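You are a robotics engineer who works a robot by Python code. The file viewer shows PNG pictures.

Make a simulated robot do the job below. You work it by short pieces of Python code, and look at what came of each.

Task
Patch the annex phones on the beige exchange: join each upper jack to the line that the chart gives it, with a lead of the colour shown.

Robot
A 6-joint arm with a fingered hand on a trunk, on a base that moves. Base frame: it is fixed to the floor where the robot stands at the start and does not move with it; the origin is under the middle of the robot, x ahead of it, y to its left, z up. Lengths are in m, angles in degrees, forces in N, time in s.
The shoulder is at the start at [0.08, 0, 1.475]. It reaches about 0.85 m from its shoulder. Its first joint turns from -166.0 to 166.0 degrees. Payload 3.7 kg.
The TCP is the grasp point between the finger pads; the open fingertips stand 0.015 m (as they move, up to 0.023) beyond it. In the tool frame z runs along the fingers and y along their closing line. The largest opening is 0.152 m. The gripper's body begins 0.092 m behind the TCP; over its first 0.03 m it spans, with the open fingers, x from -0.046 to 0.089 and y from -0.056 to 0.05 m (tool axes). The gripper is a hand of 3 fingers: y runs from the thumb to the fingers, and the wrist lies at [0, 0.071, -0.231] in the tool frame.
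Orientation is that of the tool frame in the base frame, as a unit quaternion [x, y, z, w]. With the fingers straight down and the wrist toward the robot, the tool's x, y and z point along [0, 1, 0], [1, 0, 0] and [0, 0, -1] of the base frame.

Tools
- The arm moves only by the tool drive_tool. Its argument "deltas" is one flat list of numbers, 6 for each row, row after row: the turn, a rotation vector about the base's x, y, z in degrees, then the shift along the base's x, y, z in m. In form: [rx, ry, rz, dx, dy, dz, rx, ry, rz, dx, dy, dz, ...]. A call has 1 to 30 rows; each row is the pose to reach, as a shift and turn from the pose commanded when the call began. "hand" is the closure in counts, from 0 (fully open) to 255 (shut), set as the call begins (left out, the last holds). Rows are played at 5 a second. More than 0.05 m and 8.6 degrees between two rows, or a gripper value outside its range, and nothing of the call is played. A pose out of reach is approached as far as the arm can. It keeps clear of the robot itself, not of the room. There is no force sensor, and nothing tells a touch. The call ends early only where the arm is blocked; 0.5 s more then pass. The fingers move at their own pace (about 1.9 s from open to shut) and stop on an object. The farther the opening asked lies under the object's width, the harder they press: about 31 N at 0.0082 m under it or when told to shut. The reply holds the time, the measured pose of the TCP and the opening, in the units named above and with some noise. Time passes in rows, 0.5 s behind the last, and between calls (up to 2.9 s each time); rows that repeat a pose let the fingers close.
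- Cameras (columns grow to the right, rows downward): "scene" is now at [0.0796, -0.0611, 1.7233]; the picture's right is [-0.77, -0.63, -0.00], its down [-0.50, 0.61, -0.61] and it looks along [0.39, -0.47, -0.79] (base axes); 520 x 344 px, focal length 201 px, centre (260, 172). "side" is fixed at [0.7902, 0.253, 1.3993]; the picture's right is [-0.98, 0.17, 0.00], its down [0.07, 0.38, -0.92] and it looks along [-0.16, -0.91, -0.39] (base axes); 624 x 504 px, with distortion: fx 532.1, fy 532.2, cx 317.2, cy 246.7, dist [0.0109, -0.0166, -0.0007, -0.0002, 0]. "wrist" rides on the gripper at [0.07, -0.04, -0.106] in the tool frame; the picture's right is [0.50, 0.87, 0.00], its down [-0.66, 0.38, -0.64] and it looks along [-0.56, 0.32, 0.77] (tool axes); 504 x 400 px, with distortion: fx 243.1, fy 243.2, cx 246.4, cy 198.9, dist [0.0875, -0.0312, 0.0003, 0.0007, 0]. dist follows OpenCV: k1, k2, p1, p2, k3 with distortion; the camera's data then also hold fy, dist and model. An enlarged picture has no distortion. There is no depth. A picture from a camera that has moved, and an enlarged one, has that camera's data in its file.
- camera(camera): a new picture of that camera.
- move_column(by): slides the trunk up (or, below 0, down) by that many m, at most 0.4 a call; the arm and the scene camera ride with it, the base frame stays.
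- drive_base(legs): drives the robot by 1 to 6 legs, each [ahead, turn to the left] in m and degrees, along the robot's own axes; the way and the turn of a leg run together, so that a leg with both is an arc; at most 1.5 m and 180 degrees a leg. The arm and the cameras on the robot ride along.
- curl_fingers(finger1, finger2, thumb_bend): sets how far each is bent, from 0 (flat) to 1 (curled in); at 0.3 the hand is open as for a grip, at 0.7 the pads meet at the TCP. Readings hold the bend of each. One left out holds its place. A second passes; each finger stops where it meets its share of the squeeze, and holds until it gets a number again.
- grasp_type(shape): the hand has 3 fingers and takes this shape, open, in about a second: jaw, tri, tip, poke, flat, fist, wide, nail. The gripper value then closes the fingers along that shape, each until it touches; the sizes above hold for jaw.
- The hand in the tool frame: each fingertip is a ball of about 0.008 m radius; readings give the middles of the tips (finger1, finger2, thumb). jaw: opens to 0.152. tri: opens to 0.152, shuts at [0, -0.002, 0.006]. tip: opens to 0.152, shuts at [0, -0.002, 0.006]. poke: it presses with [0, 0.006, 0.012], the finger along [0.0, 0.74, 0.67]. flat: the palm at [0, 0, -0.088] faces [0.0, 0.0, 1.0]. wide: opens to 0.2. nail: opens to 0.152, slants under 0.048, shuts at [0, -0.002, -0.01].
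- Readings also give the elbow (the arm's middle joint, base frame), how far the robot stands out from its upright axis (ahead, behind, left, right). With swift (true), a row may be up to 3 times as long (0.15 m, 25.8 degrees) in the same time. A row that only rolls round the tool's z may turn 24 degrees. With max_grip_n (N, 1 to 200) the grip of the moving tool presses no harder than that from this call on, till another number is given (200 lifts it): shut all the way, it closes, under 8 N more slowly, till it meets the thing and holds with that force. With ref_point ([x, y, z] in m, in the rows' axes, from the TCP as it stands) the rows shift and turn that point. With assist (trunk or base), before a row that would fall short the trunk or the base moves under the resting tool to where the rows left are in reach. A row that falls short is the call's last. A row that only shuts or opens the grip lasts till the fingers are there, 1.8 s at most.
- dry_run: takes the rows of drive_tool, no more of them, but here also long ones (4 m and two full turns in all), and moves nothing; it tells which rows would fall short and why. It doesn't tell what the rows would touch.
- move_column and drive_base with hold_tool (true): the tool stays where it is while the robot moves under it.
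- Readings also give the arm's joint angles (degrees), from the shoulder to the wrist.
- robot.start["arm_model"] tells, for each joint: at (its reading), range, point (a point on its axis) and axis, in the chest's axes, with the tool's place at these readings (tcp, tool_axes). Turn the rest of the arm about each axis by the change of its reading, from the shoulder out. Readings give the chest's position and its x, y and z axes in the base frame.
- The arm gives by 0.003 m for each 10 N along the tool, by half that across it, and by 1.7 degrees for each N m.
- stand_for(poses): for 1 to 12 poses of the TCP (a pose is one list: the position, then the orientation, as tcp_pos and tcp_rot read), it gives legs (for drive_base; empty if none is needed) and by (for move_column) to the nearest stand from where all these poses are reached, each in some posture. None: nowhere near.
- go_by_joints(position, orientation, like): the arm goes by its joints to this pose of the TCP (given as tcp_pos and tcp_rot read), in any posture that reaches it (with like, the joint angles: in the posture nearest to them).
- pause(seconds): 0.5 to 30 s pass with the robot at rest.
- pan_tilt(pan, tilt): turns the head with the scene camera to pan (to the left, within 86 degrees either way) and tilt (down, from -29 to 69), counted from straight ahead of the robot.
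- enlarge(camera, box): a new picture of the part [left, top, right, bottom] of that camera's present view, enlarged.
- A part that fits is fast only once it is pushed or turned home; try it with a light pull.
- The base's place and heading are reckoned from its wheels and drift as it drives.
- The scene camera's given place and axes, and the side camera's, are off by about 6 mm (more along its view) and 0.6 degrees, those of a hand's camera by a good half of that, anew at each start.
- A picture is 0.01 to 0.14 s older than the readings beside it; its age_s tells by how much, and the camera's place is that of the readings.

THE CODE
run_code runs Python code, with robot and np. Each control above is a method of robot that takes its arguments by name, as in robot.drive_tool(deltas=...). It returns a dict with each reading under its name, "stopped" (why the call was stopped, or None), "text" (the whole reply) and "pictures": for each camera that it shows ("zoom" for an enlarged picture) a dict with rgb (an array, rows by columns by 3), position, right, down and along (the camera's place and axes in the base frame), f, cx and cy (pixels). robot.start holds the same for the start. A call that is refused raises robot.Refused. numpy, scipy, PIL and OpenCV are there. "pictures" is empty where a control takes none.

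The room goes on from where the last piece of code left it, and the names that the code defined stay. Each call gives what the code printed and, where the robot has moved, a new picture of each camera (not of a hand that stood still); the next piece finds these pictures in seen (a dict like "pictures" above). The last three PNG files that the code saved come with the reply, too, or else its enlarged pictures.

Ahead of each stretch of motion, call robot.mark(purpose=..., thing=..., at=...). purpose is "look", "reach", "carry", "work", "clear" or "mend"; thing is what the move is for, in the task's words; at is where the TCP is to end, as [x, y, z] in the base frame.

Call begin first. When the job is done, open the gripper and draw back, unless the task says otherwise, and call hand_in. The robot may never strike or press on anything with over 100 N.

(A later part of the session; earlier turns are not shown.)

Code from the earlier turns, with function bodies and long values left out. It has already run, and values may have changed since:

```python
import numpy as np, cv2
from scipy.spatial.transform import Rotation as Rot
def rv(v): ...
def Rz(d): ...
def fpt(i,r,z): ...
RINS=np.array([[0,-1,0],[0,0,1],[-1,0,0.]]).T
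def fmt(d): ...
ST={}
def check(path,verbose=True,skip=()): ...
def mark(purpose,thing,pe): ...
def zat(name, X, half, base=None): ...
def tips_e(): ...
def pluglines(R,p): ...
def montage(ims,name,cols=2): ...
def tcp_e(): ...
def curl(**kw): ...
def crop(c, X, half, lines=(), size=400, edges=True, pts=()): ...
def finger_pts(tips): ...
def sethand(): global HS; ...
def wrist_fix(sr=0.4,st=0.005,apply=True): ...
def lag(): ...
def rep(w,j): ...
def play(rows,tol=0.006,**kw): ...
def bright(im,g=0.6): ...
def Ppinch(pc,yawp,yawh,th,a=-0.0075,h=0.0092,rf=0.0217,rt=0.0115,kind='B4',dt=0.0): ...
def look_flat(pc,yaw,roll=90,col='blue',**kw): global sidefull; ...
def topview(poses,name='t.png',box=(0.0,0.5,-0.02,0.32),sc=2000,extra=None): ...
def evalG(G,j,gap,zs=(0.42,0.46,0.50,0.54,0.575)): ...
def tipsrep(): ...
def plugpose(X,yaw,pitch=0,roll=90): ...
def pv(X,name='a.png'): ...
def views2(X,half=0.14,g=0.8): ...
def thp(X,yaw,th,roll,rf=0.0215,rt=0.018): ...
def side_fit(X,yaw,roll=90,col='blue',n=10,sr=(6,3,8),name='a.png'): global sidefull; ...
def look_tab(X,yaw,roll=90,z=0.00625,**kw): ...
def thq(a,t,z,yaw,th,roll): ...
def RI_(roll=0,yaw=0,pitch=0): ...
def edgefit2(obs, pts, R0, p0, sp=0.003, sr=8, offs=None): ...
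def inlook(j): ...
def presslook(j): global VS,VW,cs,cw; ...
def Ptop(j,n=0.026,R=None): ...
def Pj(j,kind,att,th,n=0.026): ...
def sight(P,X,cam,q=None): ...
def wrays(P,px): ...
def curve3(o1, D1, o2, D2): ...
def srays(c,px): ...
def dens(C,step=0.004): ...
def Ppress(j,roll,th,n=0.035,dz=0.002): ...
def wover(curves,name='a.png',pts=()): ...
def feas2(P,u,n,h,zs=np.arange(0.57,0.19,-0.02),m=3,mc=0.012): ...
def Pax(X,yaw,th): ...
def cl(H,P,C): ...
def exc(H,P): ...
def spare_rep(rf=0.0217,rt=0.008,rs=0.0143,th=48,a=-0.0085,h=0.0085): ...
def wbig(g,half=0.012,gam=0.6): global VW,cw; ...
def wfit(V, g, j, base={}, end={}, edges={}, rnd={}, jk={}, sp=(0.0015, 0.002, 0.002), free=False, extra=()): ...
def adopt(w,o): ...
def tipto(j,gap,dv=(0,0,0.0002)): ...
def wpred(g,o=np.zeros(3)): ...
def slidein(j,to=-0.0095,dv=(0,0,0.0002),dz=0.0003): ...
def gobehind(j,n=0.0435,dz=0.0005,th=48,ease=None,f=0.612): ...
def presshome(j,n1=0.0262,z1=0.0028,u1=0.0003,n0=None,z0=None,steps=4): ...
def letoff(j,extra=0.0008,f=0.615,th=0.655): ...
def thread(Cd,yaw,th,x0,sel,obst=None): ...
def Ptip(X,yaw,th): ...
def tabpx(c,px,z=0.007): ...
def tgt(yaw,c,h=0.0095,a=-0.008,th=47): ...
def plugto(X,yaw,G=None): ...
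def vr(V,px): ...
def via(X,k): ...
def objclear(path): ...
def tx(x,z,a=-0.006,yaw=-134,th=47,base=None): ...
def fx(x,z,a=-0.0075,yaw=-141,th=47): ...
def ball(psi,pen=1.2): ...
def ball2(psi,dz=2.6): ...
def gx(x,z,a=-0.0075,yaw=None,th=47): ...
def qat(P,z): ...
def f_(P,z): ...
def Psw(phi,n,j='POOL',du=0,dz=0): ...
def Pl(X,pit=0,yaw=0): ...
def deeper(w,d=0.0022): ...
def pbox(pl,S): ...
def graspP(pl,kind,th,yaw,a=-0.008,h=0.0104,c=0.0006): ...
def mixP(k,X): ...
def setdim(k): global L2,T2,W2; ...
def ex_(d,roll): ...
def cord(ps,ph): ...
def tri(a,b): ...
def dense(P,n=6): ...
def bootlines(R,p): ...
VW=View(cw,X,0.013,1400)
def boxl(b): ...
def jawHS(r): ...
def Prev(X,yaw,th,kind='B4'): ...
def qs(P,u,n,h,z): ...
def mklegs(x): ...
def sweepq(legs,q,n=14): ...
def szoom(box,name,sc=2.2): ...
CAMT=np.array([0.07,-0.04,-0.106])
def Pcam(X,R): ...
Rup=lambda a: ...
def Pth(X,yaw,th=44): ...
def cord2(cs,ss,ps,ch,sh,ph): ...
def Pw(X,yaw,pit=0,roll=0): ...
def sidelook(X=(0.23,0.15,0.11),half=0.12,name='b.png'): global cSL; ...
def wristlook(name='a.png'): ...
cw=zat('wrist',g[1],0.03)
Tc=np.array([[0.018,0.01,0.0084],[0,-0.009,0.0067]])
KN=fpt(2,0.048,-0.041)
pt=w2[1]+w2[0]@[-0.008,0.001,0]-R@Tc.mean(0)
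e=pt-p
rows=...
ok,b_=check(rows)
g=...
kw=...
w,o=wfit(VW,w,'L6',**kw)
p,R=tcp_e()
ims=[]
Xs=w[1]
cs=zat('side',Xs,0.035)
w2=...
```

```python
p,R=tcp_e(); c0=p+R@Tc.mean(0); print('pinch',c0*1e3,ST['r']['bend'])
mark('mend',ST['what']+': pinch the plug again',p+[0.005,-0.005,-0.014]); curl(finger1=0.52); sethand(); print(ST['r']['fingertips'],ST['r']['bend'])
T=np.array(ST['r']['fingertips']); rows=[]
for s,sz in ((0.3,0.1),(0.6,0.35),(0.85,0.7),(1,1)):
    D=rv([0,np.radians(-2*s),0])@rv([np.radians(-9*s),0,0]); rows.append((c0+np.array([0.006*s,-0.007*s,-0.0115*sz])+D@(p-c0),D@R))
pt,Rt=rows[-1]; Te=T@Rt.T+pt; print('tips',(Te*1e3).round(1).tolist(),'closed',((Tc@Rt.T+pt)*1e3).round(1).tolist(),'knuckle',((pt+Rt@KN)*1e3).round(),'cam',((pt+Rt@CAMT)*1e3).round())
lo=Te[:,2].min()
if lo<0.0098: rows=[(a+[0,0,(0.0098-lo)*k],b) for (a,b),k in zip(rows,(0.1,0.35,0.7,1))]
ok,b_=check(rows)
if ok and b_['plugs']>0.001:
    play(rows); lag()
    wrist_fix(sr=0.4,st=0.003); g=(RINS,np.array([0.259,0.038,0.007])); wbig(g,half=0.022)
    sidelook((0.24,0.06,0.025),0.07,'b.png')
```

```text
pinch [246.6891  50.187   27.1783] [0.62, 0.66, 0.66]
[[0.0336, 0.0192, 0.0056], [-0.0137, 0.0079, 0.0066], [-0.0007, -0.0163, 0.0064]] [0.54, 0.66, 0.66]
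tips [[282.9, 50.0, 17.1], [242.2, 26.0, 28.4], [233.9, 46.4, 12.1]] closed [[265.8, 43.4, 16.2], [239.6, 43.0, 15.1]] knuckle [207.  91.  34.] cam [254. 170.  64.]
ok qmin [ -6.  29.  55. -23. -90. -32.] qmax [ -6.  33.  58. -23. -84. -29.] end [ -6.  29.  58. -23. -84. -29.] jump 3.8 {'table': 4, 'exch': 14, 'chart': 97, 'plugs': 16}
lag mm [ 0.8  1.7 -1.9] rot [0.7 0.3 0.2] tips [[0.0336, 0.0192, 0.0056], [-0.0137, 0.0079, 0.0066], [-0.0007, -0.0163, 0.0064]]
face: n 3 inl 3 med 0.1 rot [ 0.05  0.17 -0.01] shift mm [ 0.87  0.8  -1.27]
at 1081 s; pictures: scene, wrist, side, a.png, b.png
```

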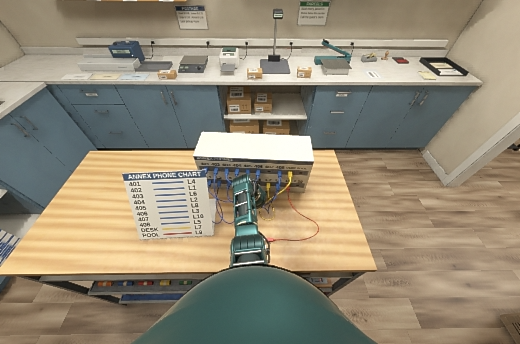

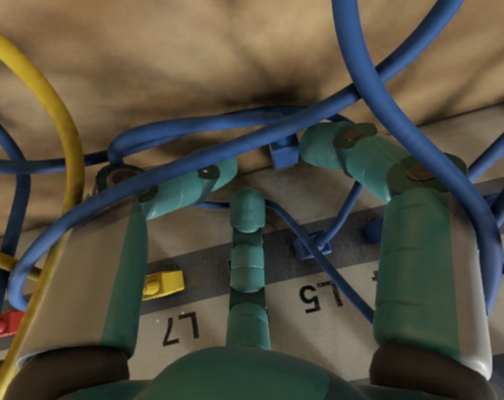

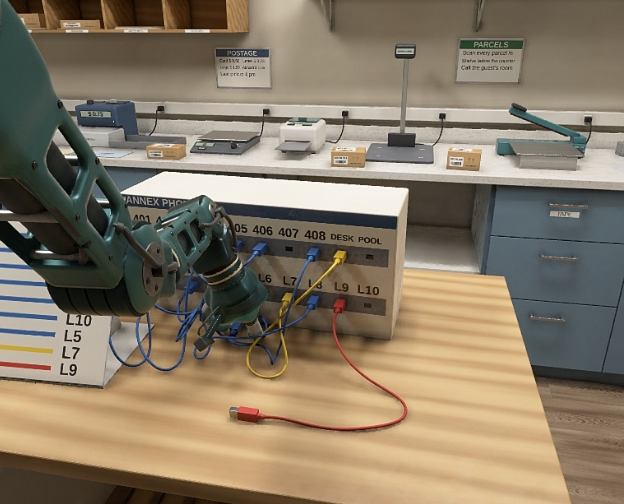

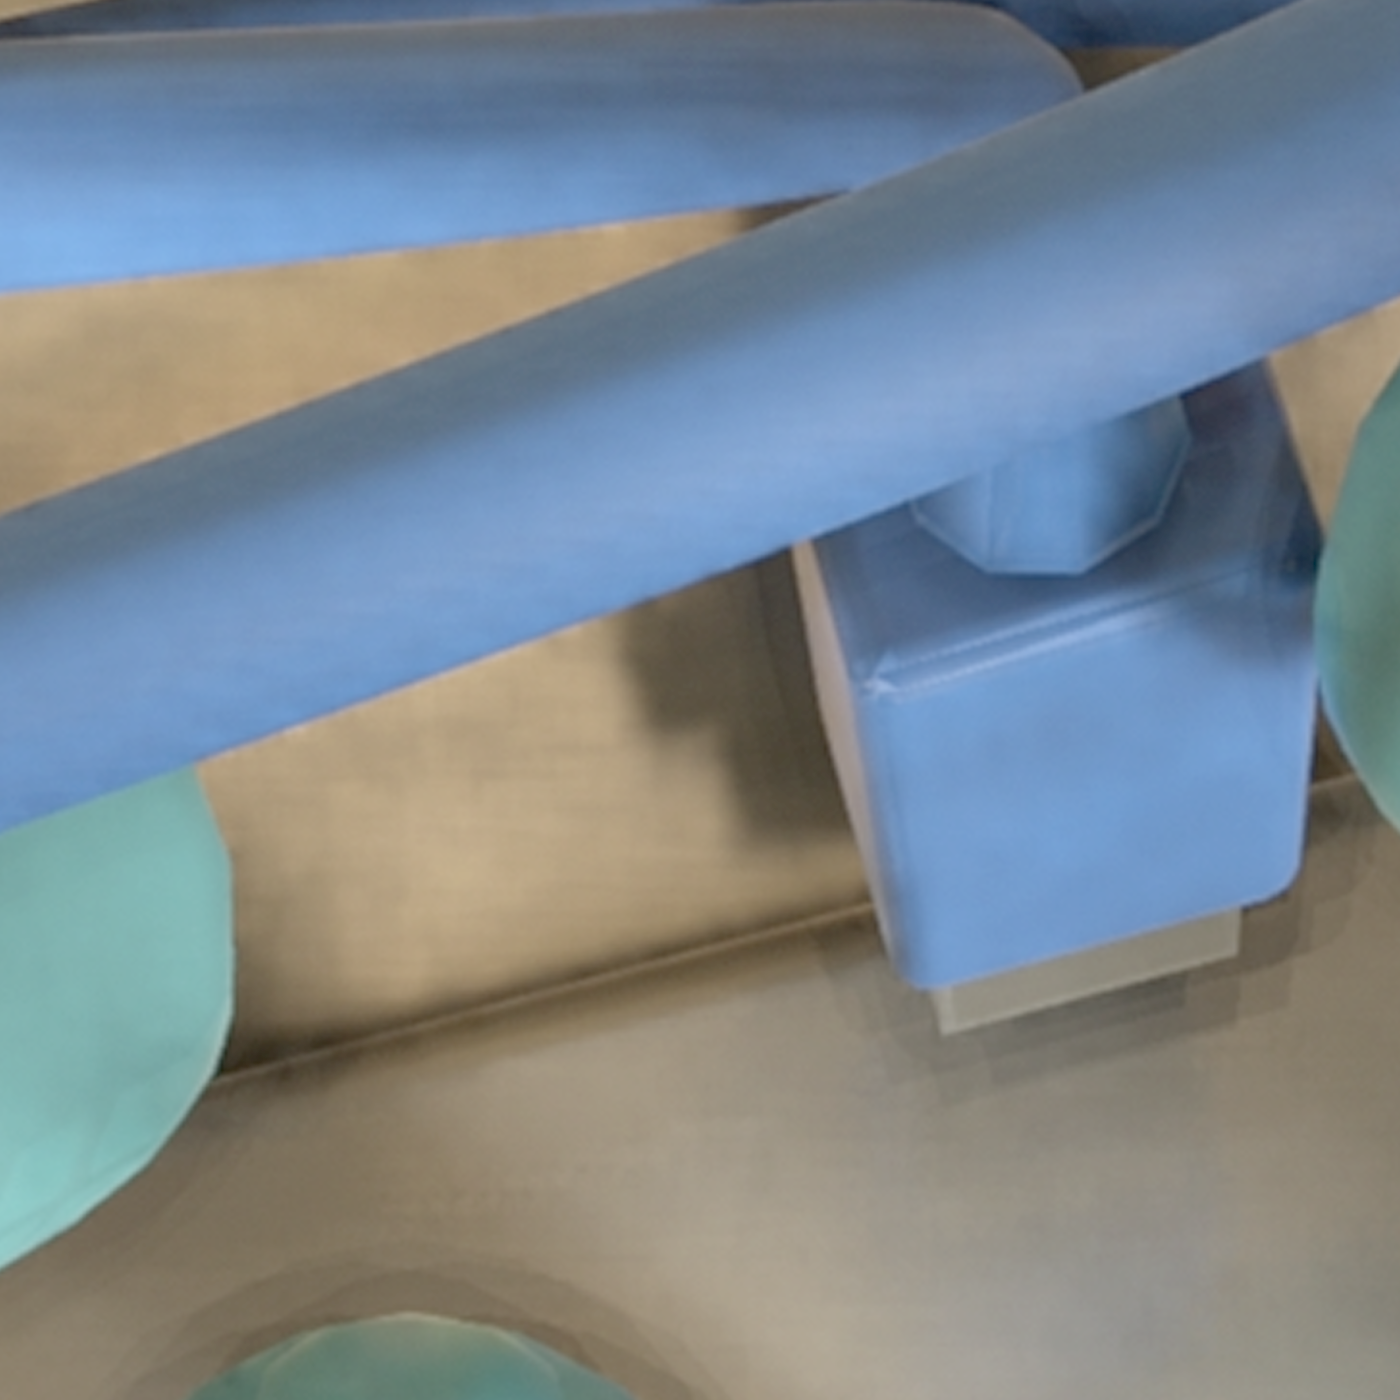

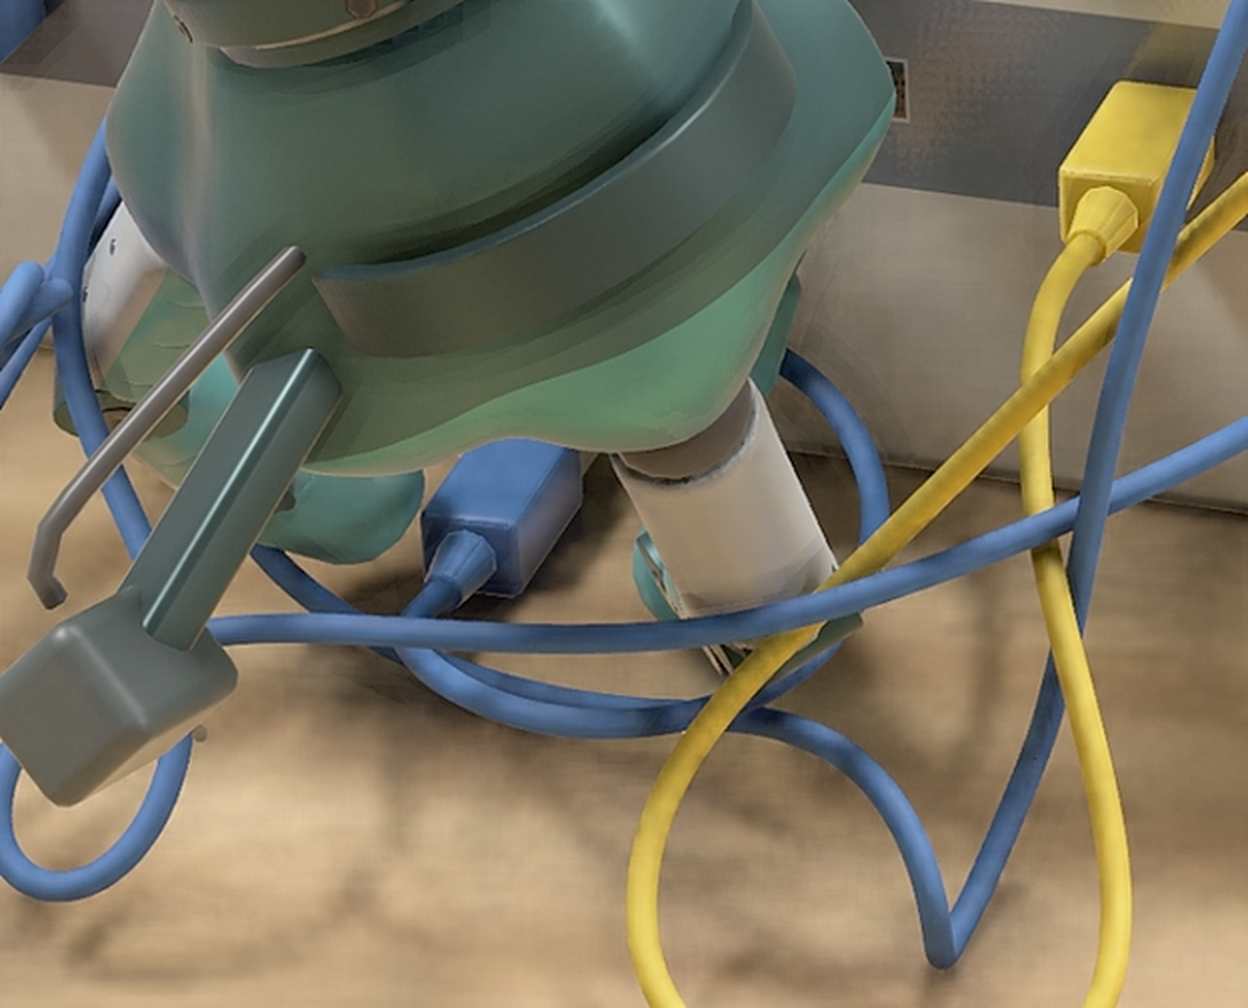

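```python
kw=dict(base={0:(1080,573),1:(990,572),2:(915,517),-1:(1160,520),-2:(1192,440)},edges={'++0':[(950,985),(1260,898)],'0+-':[(1315,640),(1300,860)],'-0-':[(1275,375),(1312,500)],'0-+':[(795,570),(815,690)]},sp=(0.01,0.01,0.01))
w,o=wfit(VW,g,'L6',**kw); w,o=wfit(VW,w,'L6',**kw); p,R=tcp_e(); ims=[]
Xs=w[1]; cs=zat('side',Xs,0.035)
for d in (0.001,0.003):
    w2=deeper(w,d); rep(w2,'L6'); print('centre',w2[1],'tips',((tips_e()+o-w2[1])@w2[0]*1e3).round(1).tolist(),'rel',Rot.from_matrix(ST['G'][0].T@R.T@w2[0]).as_rotvec(degrees=True).round(1))
    ims.append(bright(crop(cs,Xs,0.028,pluglines(*w2)+bootlines(*w2),size=800,edges=False),0.6))
montage(ims,'b.png'); print('tips E',(tips_e()*1e3).round(1).tolist(),'closed',((Tc@R.T+p)*1e3).round(1).tolist()); wristlook('a.png')
```

```text
res [-0.0, -0.8, -1.3, -0.5, -0.2, 1.4, -0.8, 0.2, -0.6, -0.3, 0.4, -0.0, 2.3, -2.1, -0.6, 1.1, 0.6, 0.8]
cam off [-0.01  0.    0.  ] boot [ 4.37  2.9  10.  ] sd [0.3 0.1 0.2 0.6 0.4 0.3]
   tip-jack [ 46.5    9.4  -56.76] angles [-0.3  1.9  0.3]
   pinch in plug [[-14.7, 10.1, -13.4], [-12.7, 5.1, 35.7]]
res [-0.0, -0.8, -1.3, -0.5, -0.2, 1.4, -0.8, 0.2, -0.6, -0.3, 0.4, -0.0, 2.3, -2.1, -0.6, 1.1, 0.6, 0.8]
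cam off [-0.  0.  0.] boot [ 4.37  2.9  10.  ] sd [0.3 0.1 0.2 0.6 0.4 0.3]
   tip-jack [ 46.52   9.39 -56.77] angles [-0.3  1.9  0.3]
   pinch in plug [[-14.7, 10.1, -13.4], [-12.7, 5.1, 35.7]]
   tip-jack [ 46.64   8.47 -57.16] angles [-0.3  1.9  0.3]
centre [0.2708 0.0348 0.0052] tips [[-15.6, 10.5, -13.3], [7.2, 21.7, 28.2], [-13.6, 5.5, 35.8]] rel [-4.7 -1.7 11.2]
   tip-jack [ 46.88   6.65 -57.94] angles [-0.3  1.9  0.3]
centre [0.271  0.033  0.0044] tips [[-17.4, 11.3, -13.1], [5.4, 22.5, 28.4], [-15.5, 6.3, 36.0]] rel [-4.7 -1.7 11.2]
tips E [[283.6, 50.9, 15.6], [242.9, 26.8, 27.1], [234.6, 47.3, 10.8]] closed [[266.5, 44.3, 14.8], [240.3, 43.8, 13.8]]
at 1081 s; pictures: b.png, a.png
```

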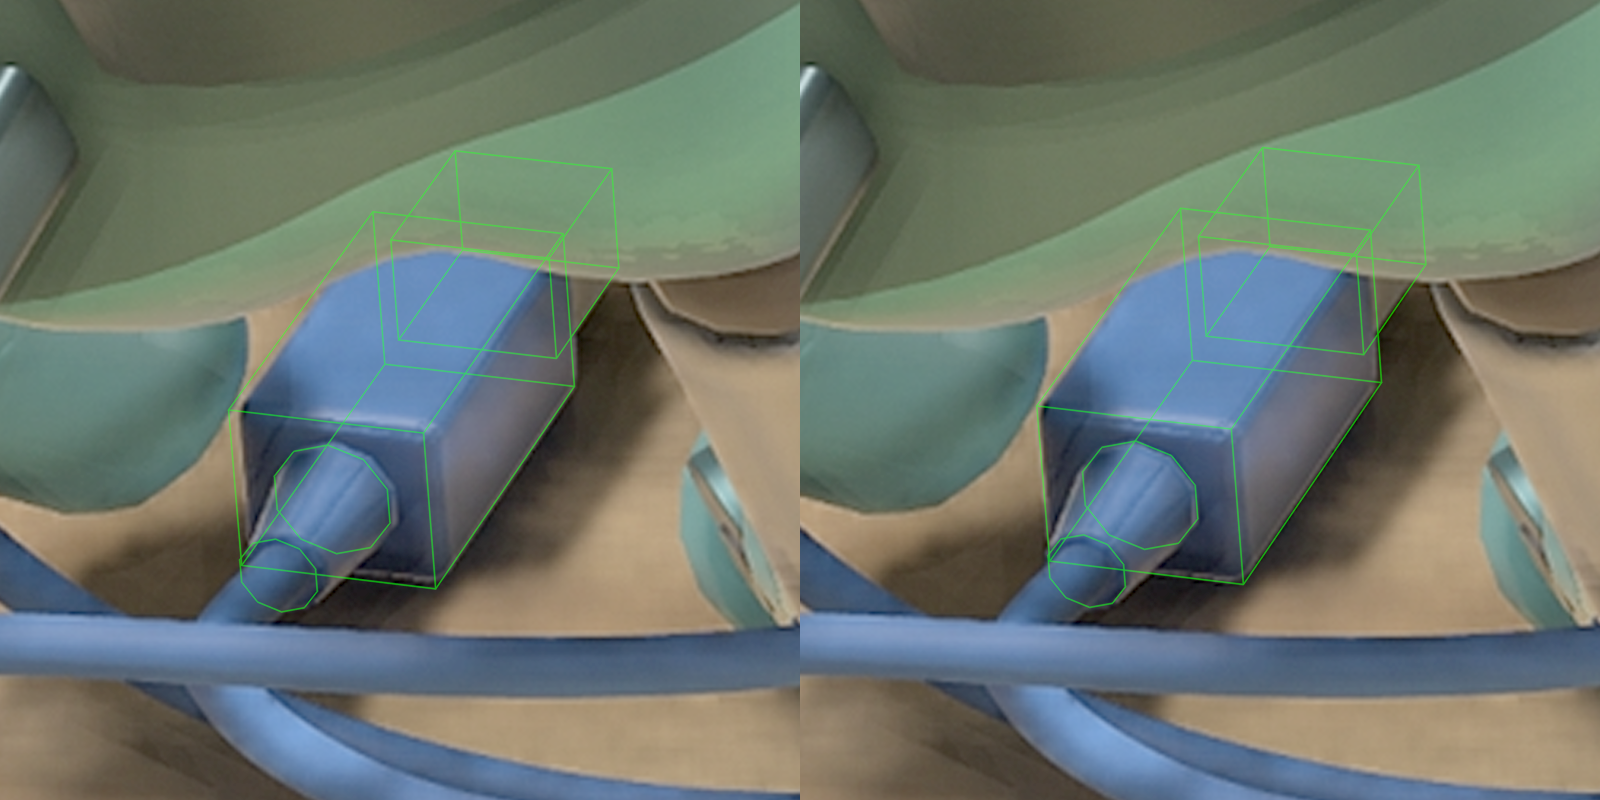

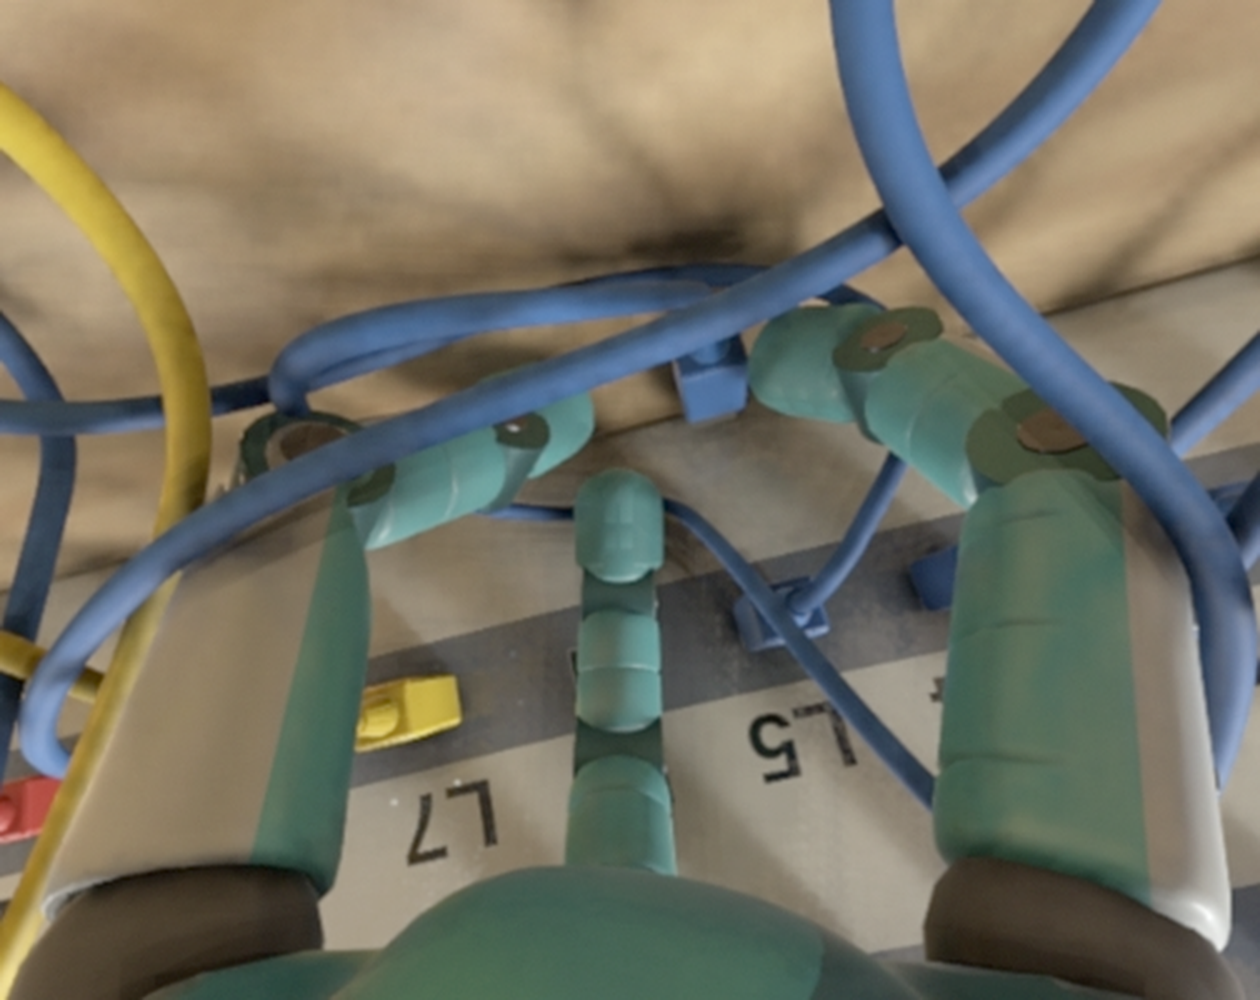

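```python
w2=deeper(w,0.0025); p,R=tcp_e(); c0=p+R@Tc.mean(0); zo=0.00625-w2[1][2]; print('z offset',zo)
curl(finger1=0.49,thumb_bend=0.70); sethand(); T=np.array(ST['r']['fingertips']); print(T.tolist())
D=rv([np.radians(-7),0,0]); Rt=D@R; pt=c0+D@(p-c0); Te=T@Rt.T+pt; dn=min(Te[0,2],Te[2,2])+zo-0.0096; fw=Te[0,1]-(w2[1][1]+0.0105); print('down',dn,'fwd',fw)
rows=[]
for s,sz in ((0.3,0.25),(0.6,0.6),(0.85,0.9),(1,1)):
    D=rv([np.radians(-7*s),0,0]); rows.append((c0+np.array([0.001*s,-fw*s,-dn*sz])+D@(p-c0),D@R))
pt,Rt=rows[-1]; print('tips',((T@Rt.T+pt)*1e3).round(1).tolist(),'closed',((Tc@Rt.T+pt)*1e3).round(1).tolist(),'knuckle',((pt+Rt@KN)*1e3).round(),'cam',((pt+Rt@CAMT)*1e3).round())
ok,b_=check(rows)
if ok and b_['plugs']>0.001 and b_['exch']>0.003:
    mark('mend',ST['what']+': pinch the plug again',pt); play(rows); lag()
    wrist_fix(sr=0.4,st=0.003); g=(RINS,np.array([0.268,0.032,0.006])); wbig(g,half=0.024)
    sidelook((0.25,0.05,0.02),0.06,'b.png')
```

```text
z offset 0.0016275214202486343
[[0.0395, 0.0223, 0.0059], [-0.0137, 0.0079, 0.0066], [0.0002, -0.0078, 0.006]]
down 0.005596215294520302 fwd 0.008808046286470458
tips [[290.9, 43.9, 8.0], [243.9, 19.7, 23.5], [242.2, 35.0, 9.3]] closed [[267.5, 35.5, 9.2], [241.3, 35.0, 8.2]] knuckle [208.  85.  21.] cam [256. 166.  41.]
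ok qmin [ -7.  26.  59. -25. -81. -27.] qmax [ -7.  28.  59. -24. -76. -24.] end [ -7.  26.  59. -25. -76. -24.] jump 2.5 {'table': 0, 'exch': 10, 'chart': 96, 'plugs': 16}
lag mm [-0.6  0.3  0.1] rot [ 0.4 -0.2  0.2] tips [[0.0395, 0.0223, 0.0059], [-0.0137, 0.0079, 0.0066], [0.0002, -0.0078, 0.006]]
face: n 3 inl 3 med 0.11 rot [-0.01 -0.26  0.03] shift mm [-0.66  0.14  0.11]
at 1084 s; pictures: scene, wrist, side, a.png, b.png
```

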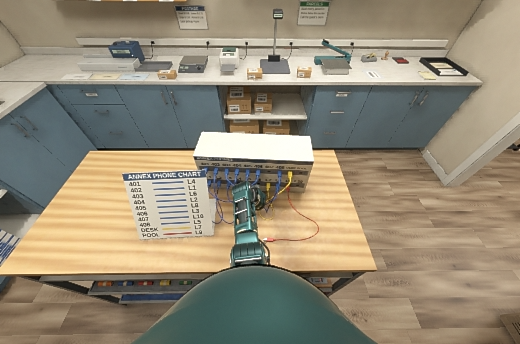

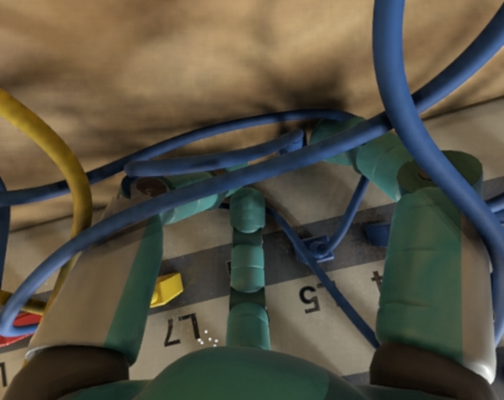

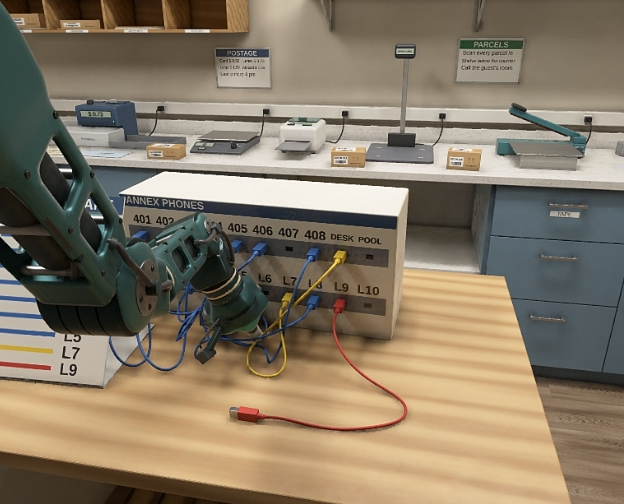

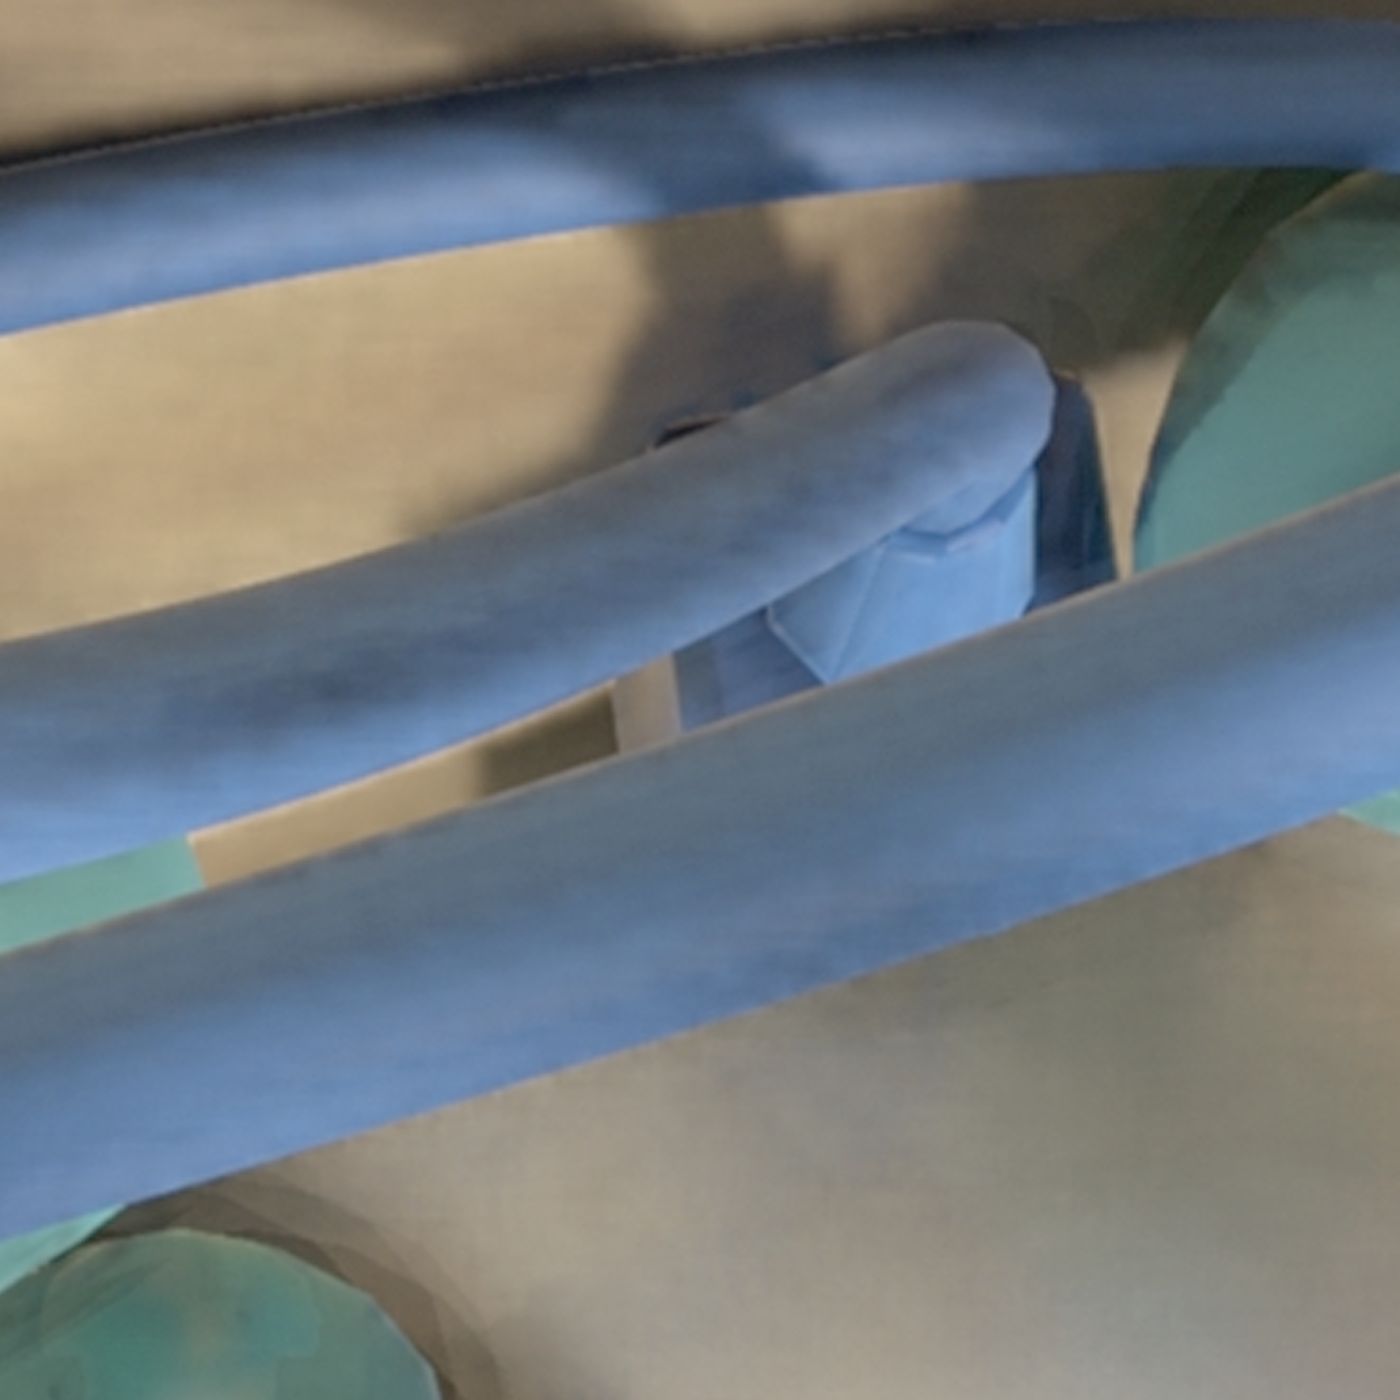

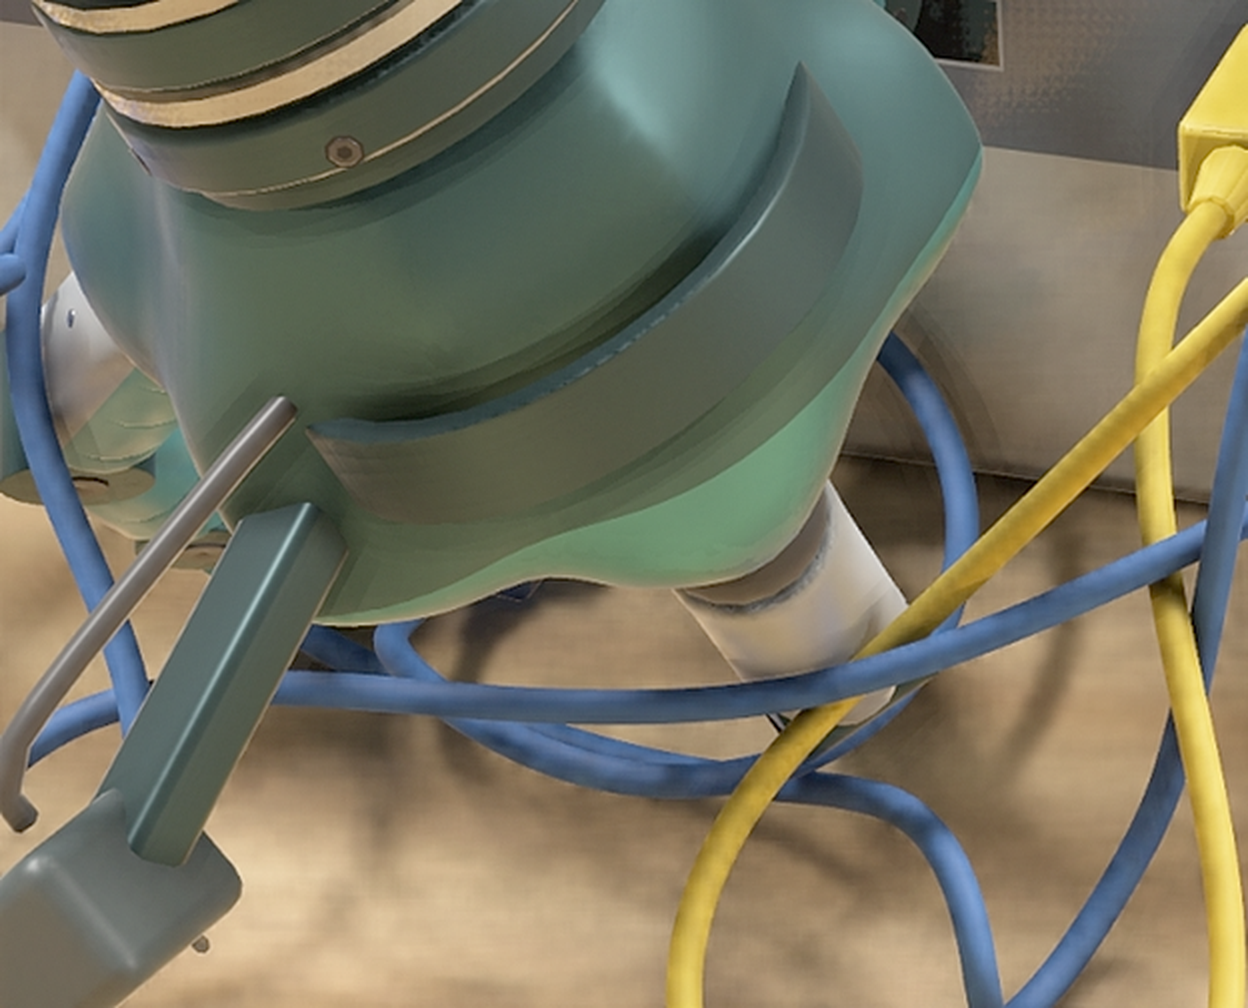

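```python
def onz(V,px,z):
    o_,d_=V.ray(*px); o_=np.ravel(o_); d_=np.ravel(d_); return o_+d_*(z-o_[2])/d_[2]
E1,E2=onz(VW,(690,418),-zo+0.0003),onz(VW,(1060,370),-zo+0.0003); print(E1*1e3,E2*1e3,'f1',tips_e()[0]*1e3)
nr=(E1[1]+E2[1])/2
if nr-tips_e()[0][1]>0.0005:
    curl(finger1=0.60); sethand(); lag(); print('tips',(tips_e()*1e3).round(1).tolist())
    g=(RINS,np.array([0.26,0.03,0.006])); wbig(g,half=0.024)
```

```text
[269.3782  41.8804  -1.3275] [282.4463  36.4626  -1.3275] f1 [290.4656  44.0968   8.2653]
at 1084 s; pictures: none, as the robot has not moved
```

```python
kw=dict(base={2:(768,620),1:(828,682),-2:(1030,605)},end={1:(888,545),0:(945,552),-1:(1003,530)},edges={'--0':[(690,418),(1060,370)],'-0-':[(1097,410),(1115,570)],'+0+':[(613,690),(618,745)]},sp=(0.01,0.01,0.01))
g1=(RINS@rv([np.radians(10),0,0]),np.array([0.275,0.028,0.006]))
w,o=wfit(VW,g1,'L6',**kw); w,o=wfit(VW,w,'L6',**kw); p,R=tcp_e(); w2=deeper(w,0.0025); rep(w2,'L6'); print('centre',w2[1],'tips',((tips_e()+o-w2[1])@w2[0]*1e3).round(1).tolist(),'rel',Rot.from_matrix(ST['G'][0].T@R.T@w2[0]).as_rotvec(degrees=True).round(1))
Xs=w2[1]+[0,0.015,0]; cs=zat('side',Xs,0.035)
montage([bright(crop(cs,Xs,0.028,pluglines(*w2)+bootlines(*w2),size=800,edges=False),0.6),bright(crop(cw,w2[1],0.024,pluglines(*w2)+bootlines(*w2),size=800,edges=False),0.6)],'b.png')
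```

```text
res [0.7, 2.4, -0.6, 1.6, -0.5, -3.2, -0.4, -1.1, 1.0, 1.0, 0.1, -0.1, -2.1, 1.7, -0.8, 0.3, -0.0, 0.5]
cam off [ 0. -0.  0.] boot [4.35 2.9  9.9 ] sd [0.3 0.1 0.4 0.7 0.4 0.3]
   tip-jack [ 47.65   3.12 -56.66] angles [ 9.1 -2.1  0.2]
   pinch in plug [[-15.3, -0.2, -16.5], [-4.5, 8.5, 31.1]]
res [0.7, 2.4, -0.6, 1.6, -0.5, -3.2, -0.4, -1.1, 1.0, 0.9, 0.1, -0.1, -2.1, 1.7, -0.8, 0.3, -0.1, 0.5]
cam off [ 0. -0. -0.] boot [4.35 2.9  9.9 ] sd [0.3 0.1 0.4 0.7 0.4 0.3]
   tip-jack [ 47.65   3.13 -56.66] angles [ 9.1 -2.1  0.2]
   pinch in plug [[-15.2, -0.2, -16.5], [-4.5, 8.5, 31.1]]
   tip-jack [ 48.01   0.74 -57.29] angles [ 9.1 -2.1  0.2]
centre [0.274  0.0271 0.0052] tips [[-17.6, 0.5, -16.1], [8.4, 22.9, 27.0], [-6.9, 9.2, 31.4]] rel [ 4.9 -5.6  4.6]
at 1084 s; pictures: b.png
```

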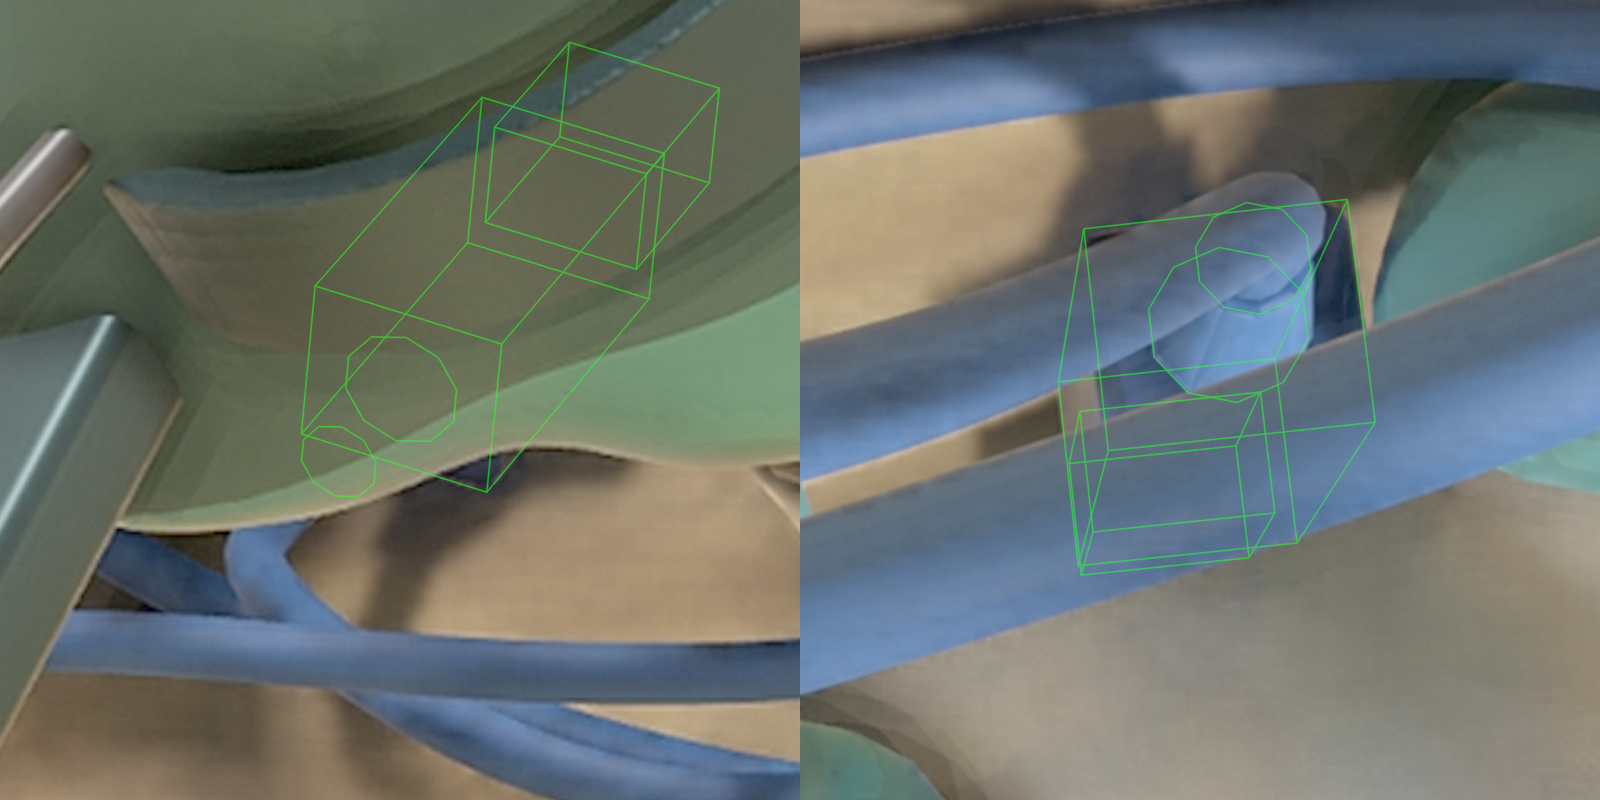

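```python
p,R=tcp_e(); c0=p+R@Tc.mean(0); T=np.array(ST['r']['fingertips']); F=finger_pts(T)
print('f2',[((p+R@fpt(1,*x))*1e3).round().tolist() for x in F[1]])
for du in (0.012,0.017):
  for ro,pi,yw in ((0,0,0),(-4,0,0),(-6,2,0),(-4,0,5),(-4,0,-5)):
    D=Rz(yw)@rv([0,np.radians(ro),0])@rv([np.radians(pi),0,0]); Rt=D@R; pt=c0+[du,0,0.001]+D@(p-c0)
    print(du,ro,pi,yw,fmt(check([(pt,Rt)],verbose=False)[1]),'closed',((Tc@Rt.T+pt)*1e3).round(1).tolist(),'kn',((pt+Rt@KN)*1e3).round(),'f1kn',((pt+Rt@fpt(0,*F[0][1]))*1e3).round(),'cam',((pt+Rt@CAMT)*1e3).round())
```

```text
f2 [[228.0, 71.0, 104.0], [230.0, 30.0, 79.0], [238.0, 21.0, 45.0], [243.0, 20.0, 24.0]]
0.012 0 0 0 {'table': 2, 'exch': 11, 'chart': 86, 'plugs': 5} closed [[279.1, 35.6, 10.4], [252.9, 35.1, 9.3]] kn [220.  85.  22.] f1kn [314.  84.  44.] cam [267. 167.  42.]
0.012 -4 0 0 {'table': 2, 'exch': 11, 'chart': 99, 'plugs': 8} closed [[279.0, 35.6, 11.3], [252.9, 35.1, 8.4]] kn [219.  85.  19.] f1kn [311.  84.  48.] cam [265. 167.  42.]
0.012 -6 2 0 {'table': 1, 'exch': 9, 'chart': 100, 'plugs': 10} closed [[278.9, 35.6, 11.7], [253.0, 35.1, 7.9]] kn [219.  85.  19.] f1kn [309.  83.  51.] cam [263. 165.  47.]
0.012 -4 0 5 {'table': 2, 'exch': 9, 'chart': 101, 'plugs': 7} closed [[278.9, 36.8, 11.3], [253.0, 33.9, 8.4]] kn [215.  81.  19.] f1kn [307.  88.  48.] cam [253. 166.  42.]
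0.012 -4 0 -5 {'table': 2, 'exch': 12, 'chart': 90, 'plugs': 9} closed [[279.0, 34.5, 11.3], [253.0, 36.2, 8.4]] kn [224.  89.  19.] f1kn [315.  80.  48.] cam [276. 166.  42.]
0.017 0 0 0 {'table': 2, 'exch': 11, 'chart': 82, 'plugs': 0} closed [[284.1, 35.6, 10.4], [257.9, 35.1, 9.3]] kn [225.  85.  22.] f1kn [319.  84.  44.] cam [272. 167.  42.]
0.017 -4 0 0 {'table': 2, 'exch': 11, 'chart': 94, 'plugs': 3} closed [[284.0, 35.6, 11.3], [257.9, 35.1, 8.4]] kn [224.  85.  19.] f1kn [316.  84.  48.] cam [270. 167.  42.]
0.017 -6 2 0 {'table': 1, 'exch': 9, 'chart': 95, 'plugs': 5} closed [[283.9, 35.6, 11.7], [258.0, 35.1, 7.9]] kn [224.  85.  19.] f1kn [314.  83.  51.] cam [268. 165.  47.]
0.017 -4 0 5 {'table': 2, 'exch': 9, 'chart': 96, 'plugs': 2} closed [[283.9, 36.8, 11.3], [258.0, 33.9, 8.4]] kn [220.  81.  19.] f1kn [312.  88.  48.] cam [258. 166.  42.]
0.017 -4 0 -5 {'table': 2, 'exch': 12, 'chart': 85, 'plugs': 4} closed [[284.0, 34.5, 11.3], [258.0, 36.2, 8.4]] kn [229.  89.  19.] f1kn [320.  80.  48.] cam [281. 166.  42.]
at 1084 s; pictures: none, as the robot has not moved
```

```python
rows=[]
for s in (0.3,0.6,0.85,1):
    D=rv([0,np.radians(-4*s),0]); rows.append((c0+np.array([0.0165,0,0.0003])*s+D@(p-c0),D@R))
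ok,b_=check(rows)
if ok and b_['plugs']>0.001:
    mark('mend',ST['what']+': pinch the plug again',rows[-1][0]); play(rows); curl(finger1=0.585); sethand(); lag(); print('tips',(tips_e()*1e3).round(1).tolist())
    wrist_fix(sr=0.4,st=0.003); g=(RINS,np.array([0.274,0.028,0.006])); wbig(g,half=0.024)
    sidelook((0.265,0.05,0.02),0.06,'b.png')
```

```text
ok qmin [ -7.  26.  59. -24. -76. -24.] qmax [ -7.  26.  59. -21. -75. -24.] end [ -7.  26.  59. -21. -75. -24.] jump 1.2 {'table': 1, 'exch': 11, 'chart': 95, 'plugs': 4}
lag mm [ 0.2 -0.2  0.7] rot [0.3 0.4 0.3] tips [[0.0263, 0.0152, 0.0061], [-0.0137, 0.0079, 0.0066], [0.0002, -0.0078, 0.006]]
tips [[292.6, 39.6, 12.0], [258.9, 19.8, 23.1], [258.3, 35.1, 8.8]]
face: n 4 inl 4 med 0.7 rot [-0.12  0.24  0.06] shift mm [ 0.97  0.42 -0.19]
at 1086 s; pictures: scene, wrist, side, a.png, b.png
```

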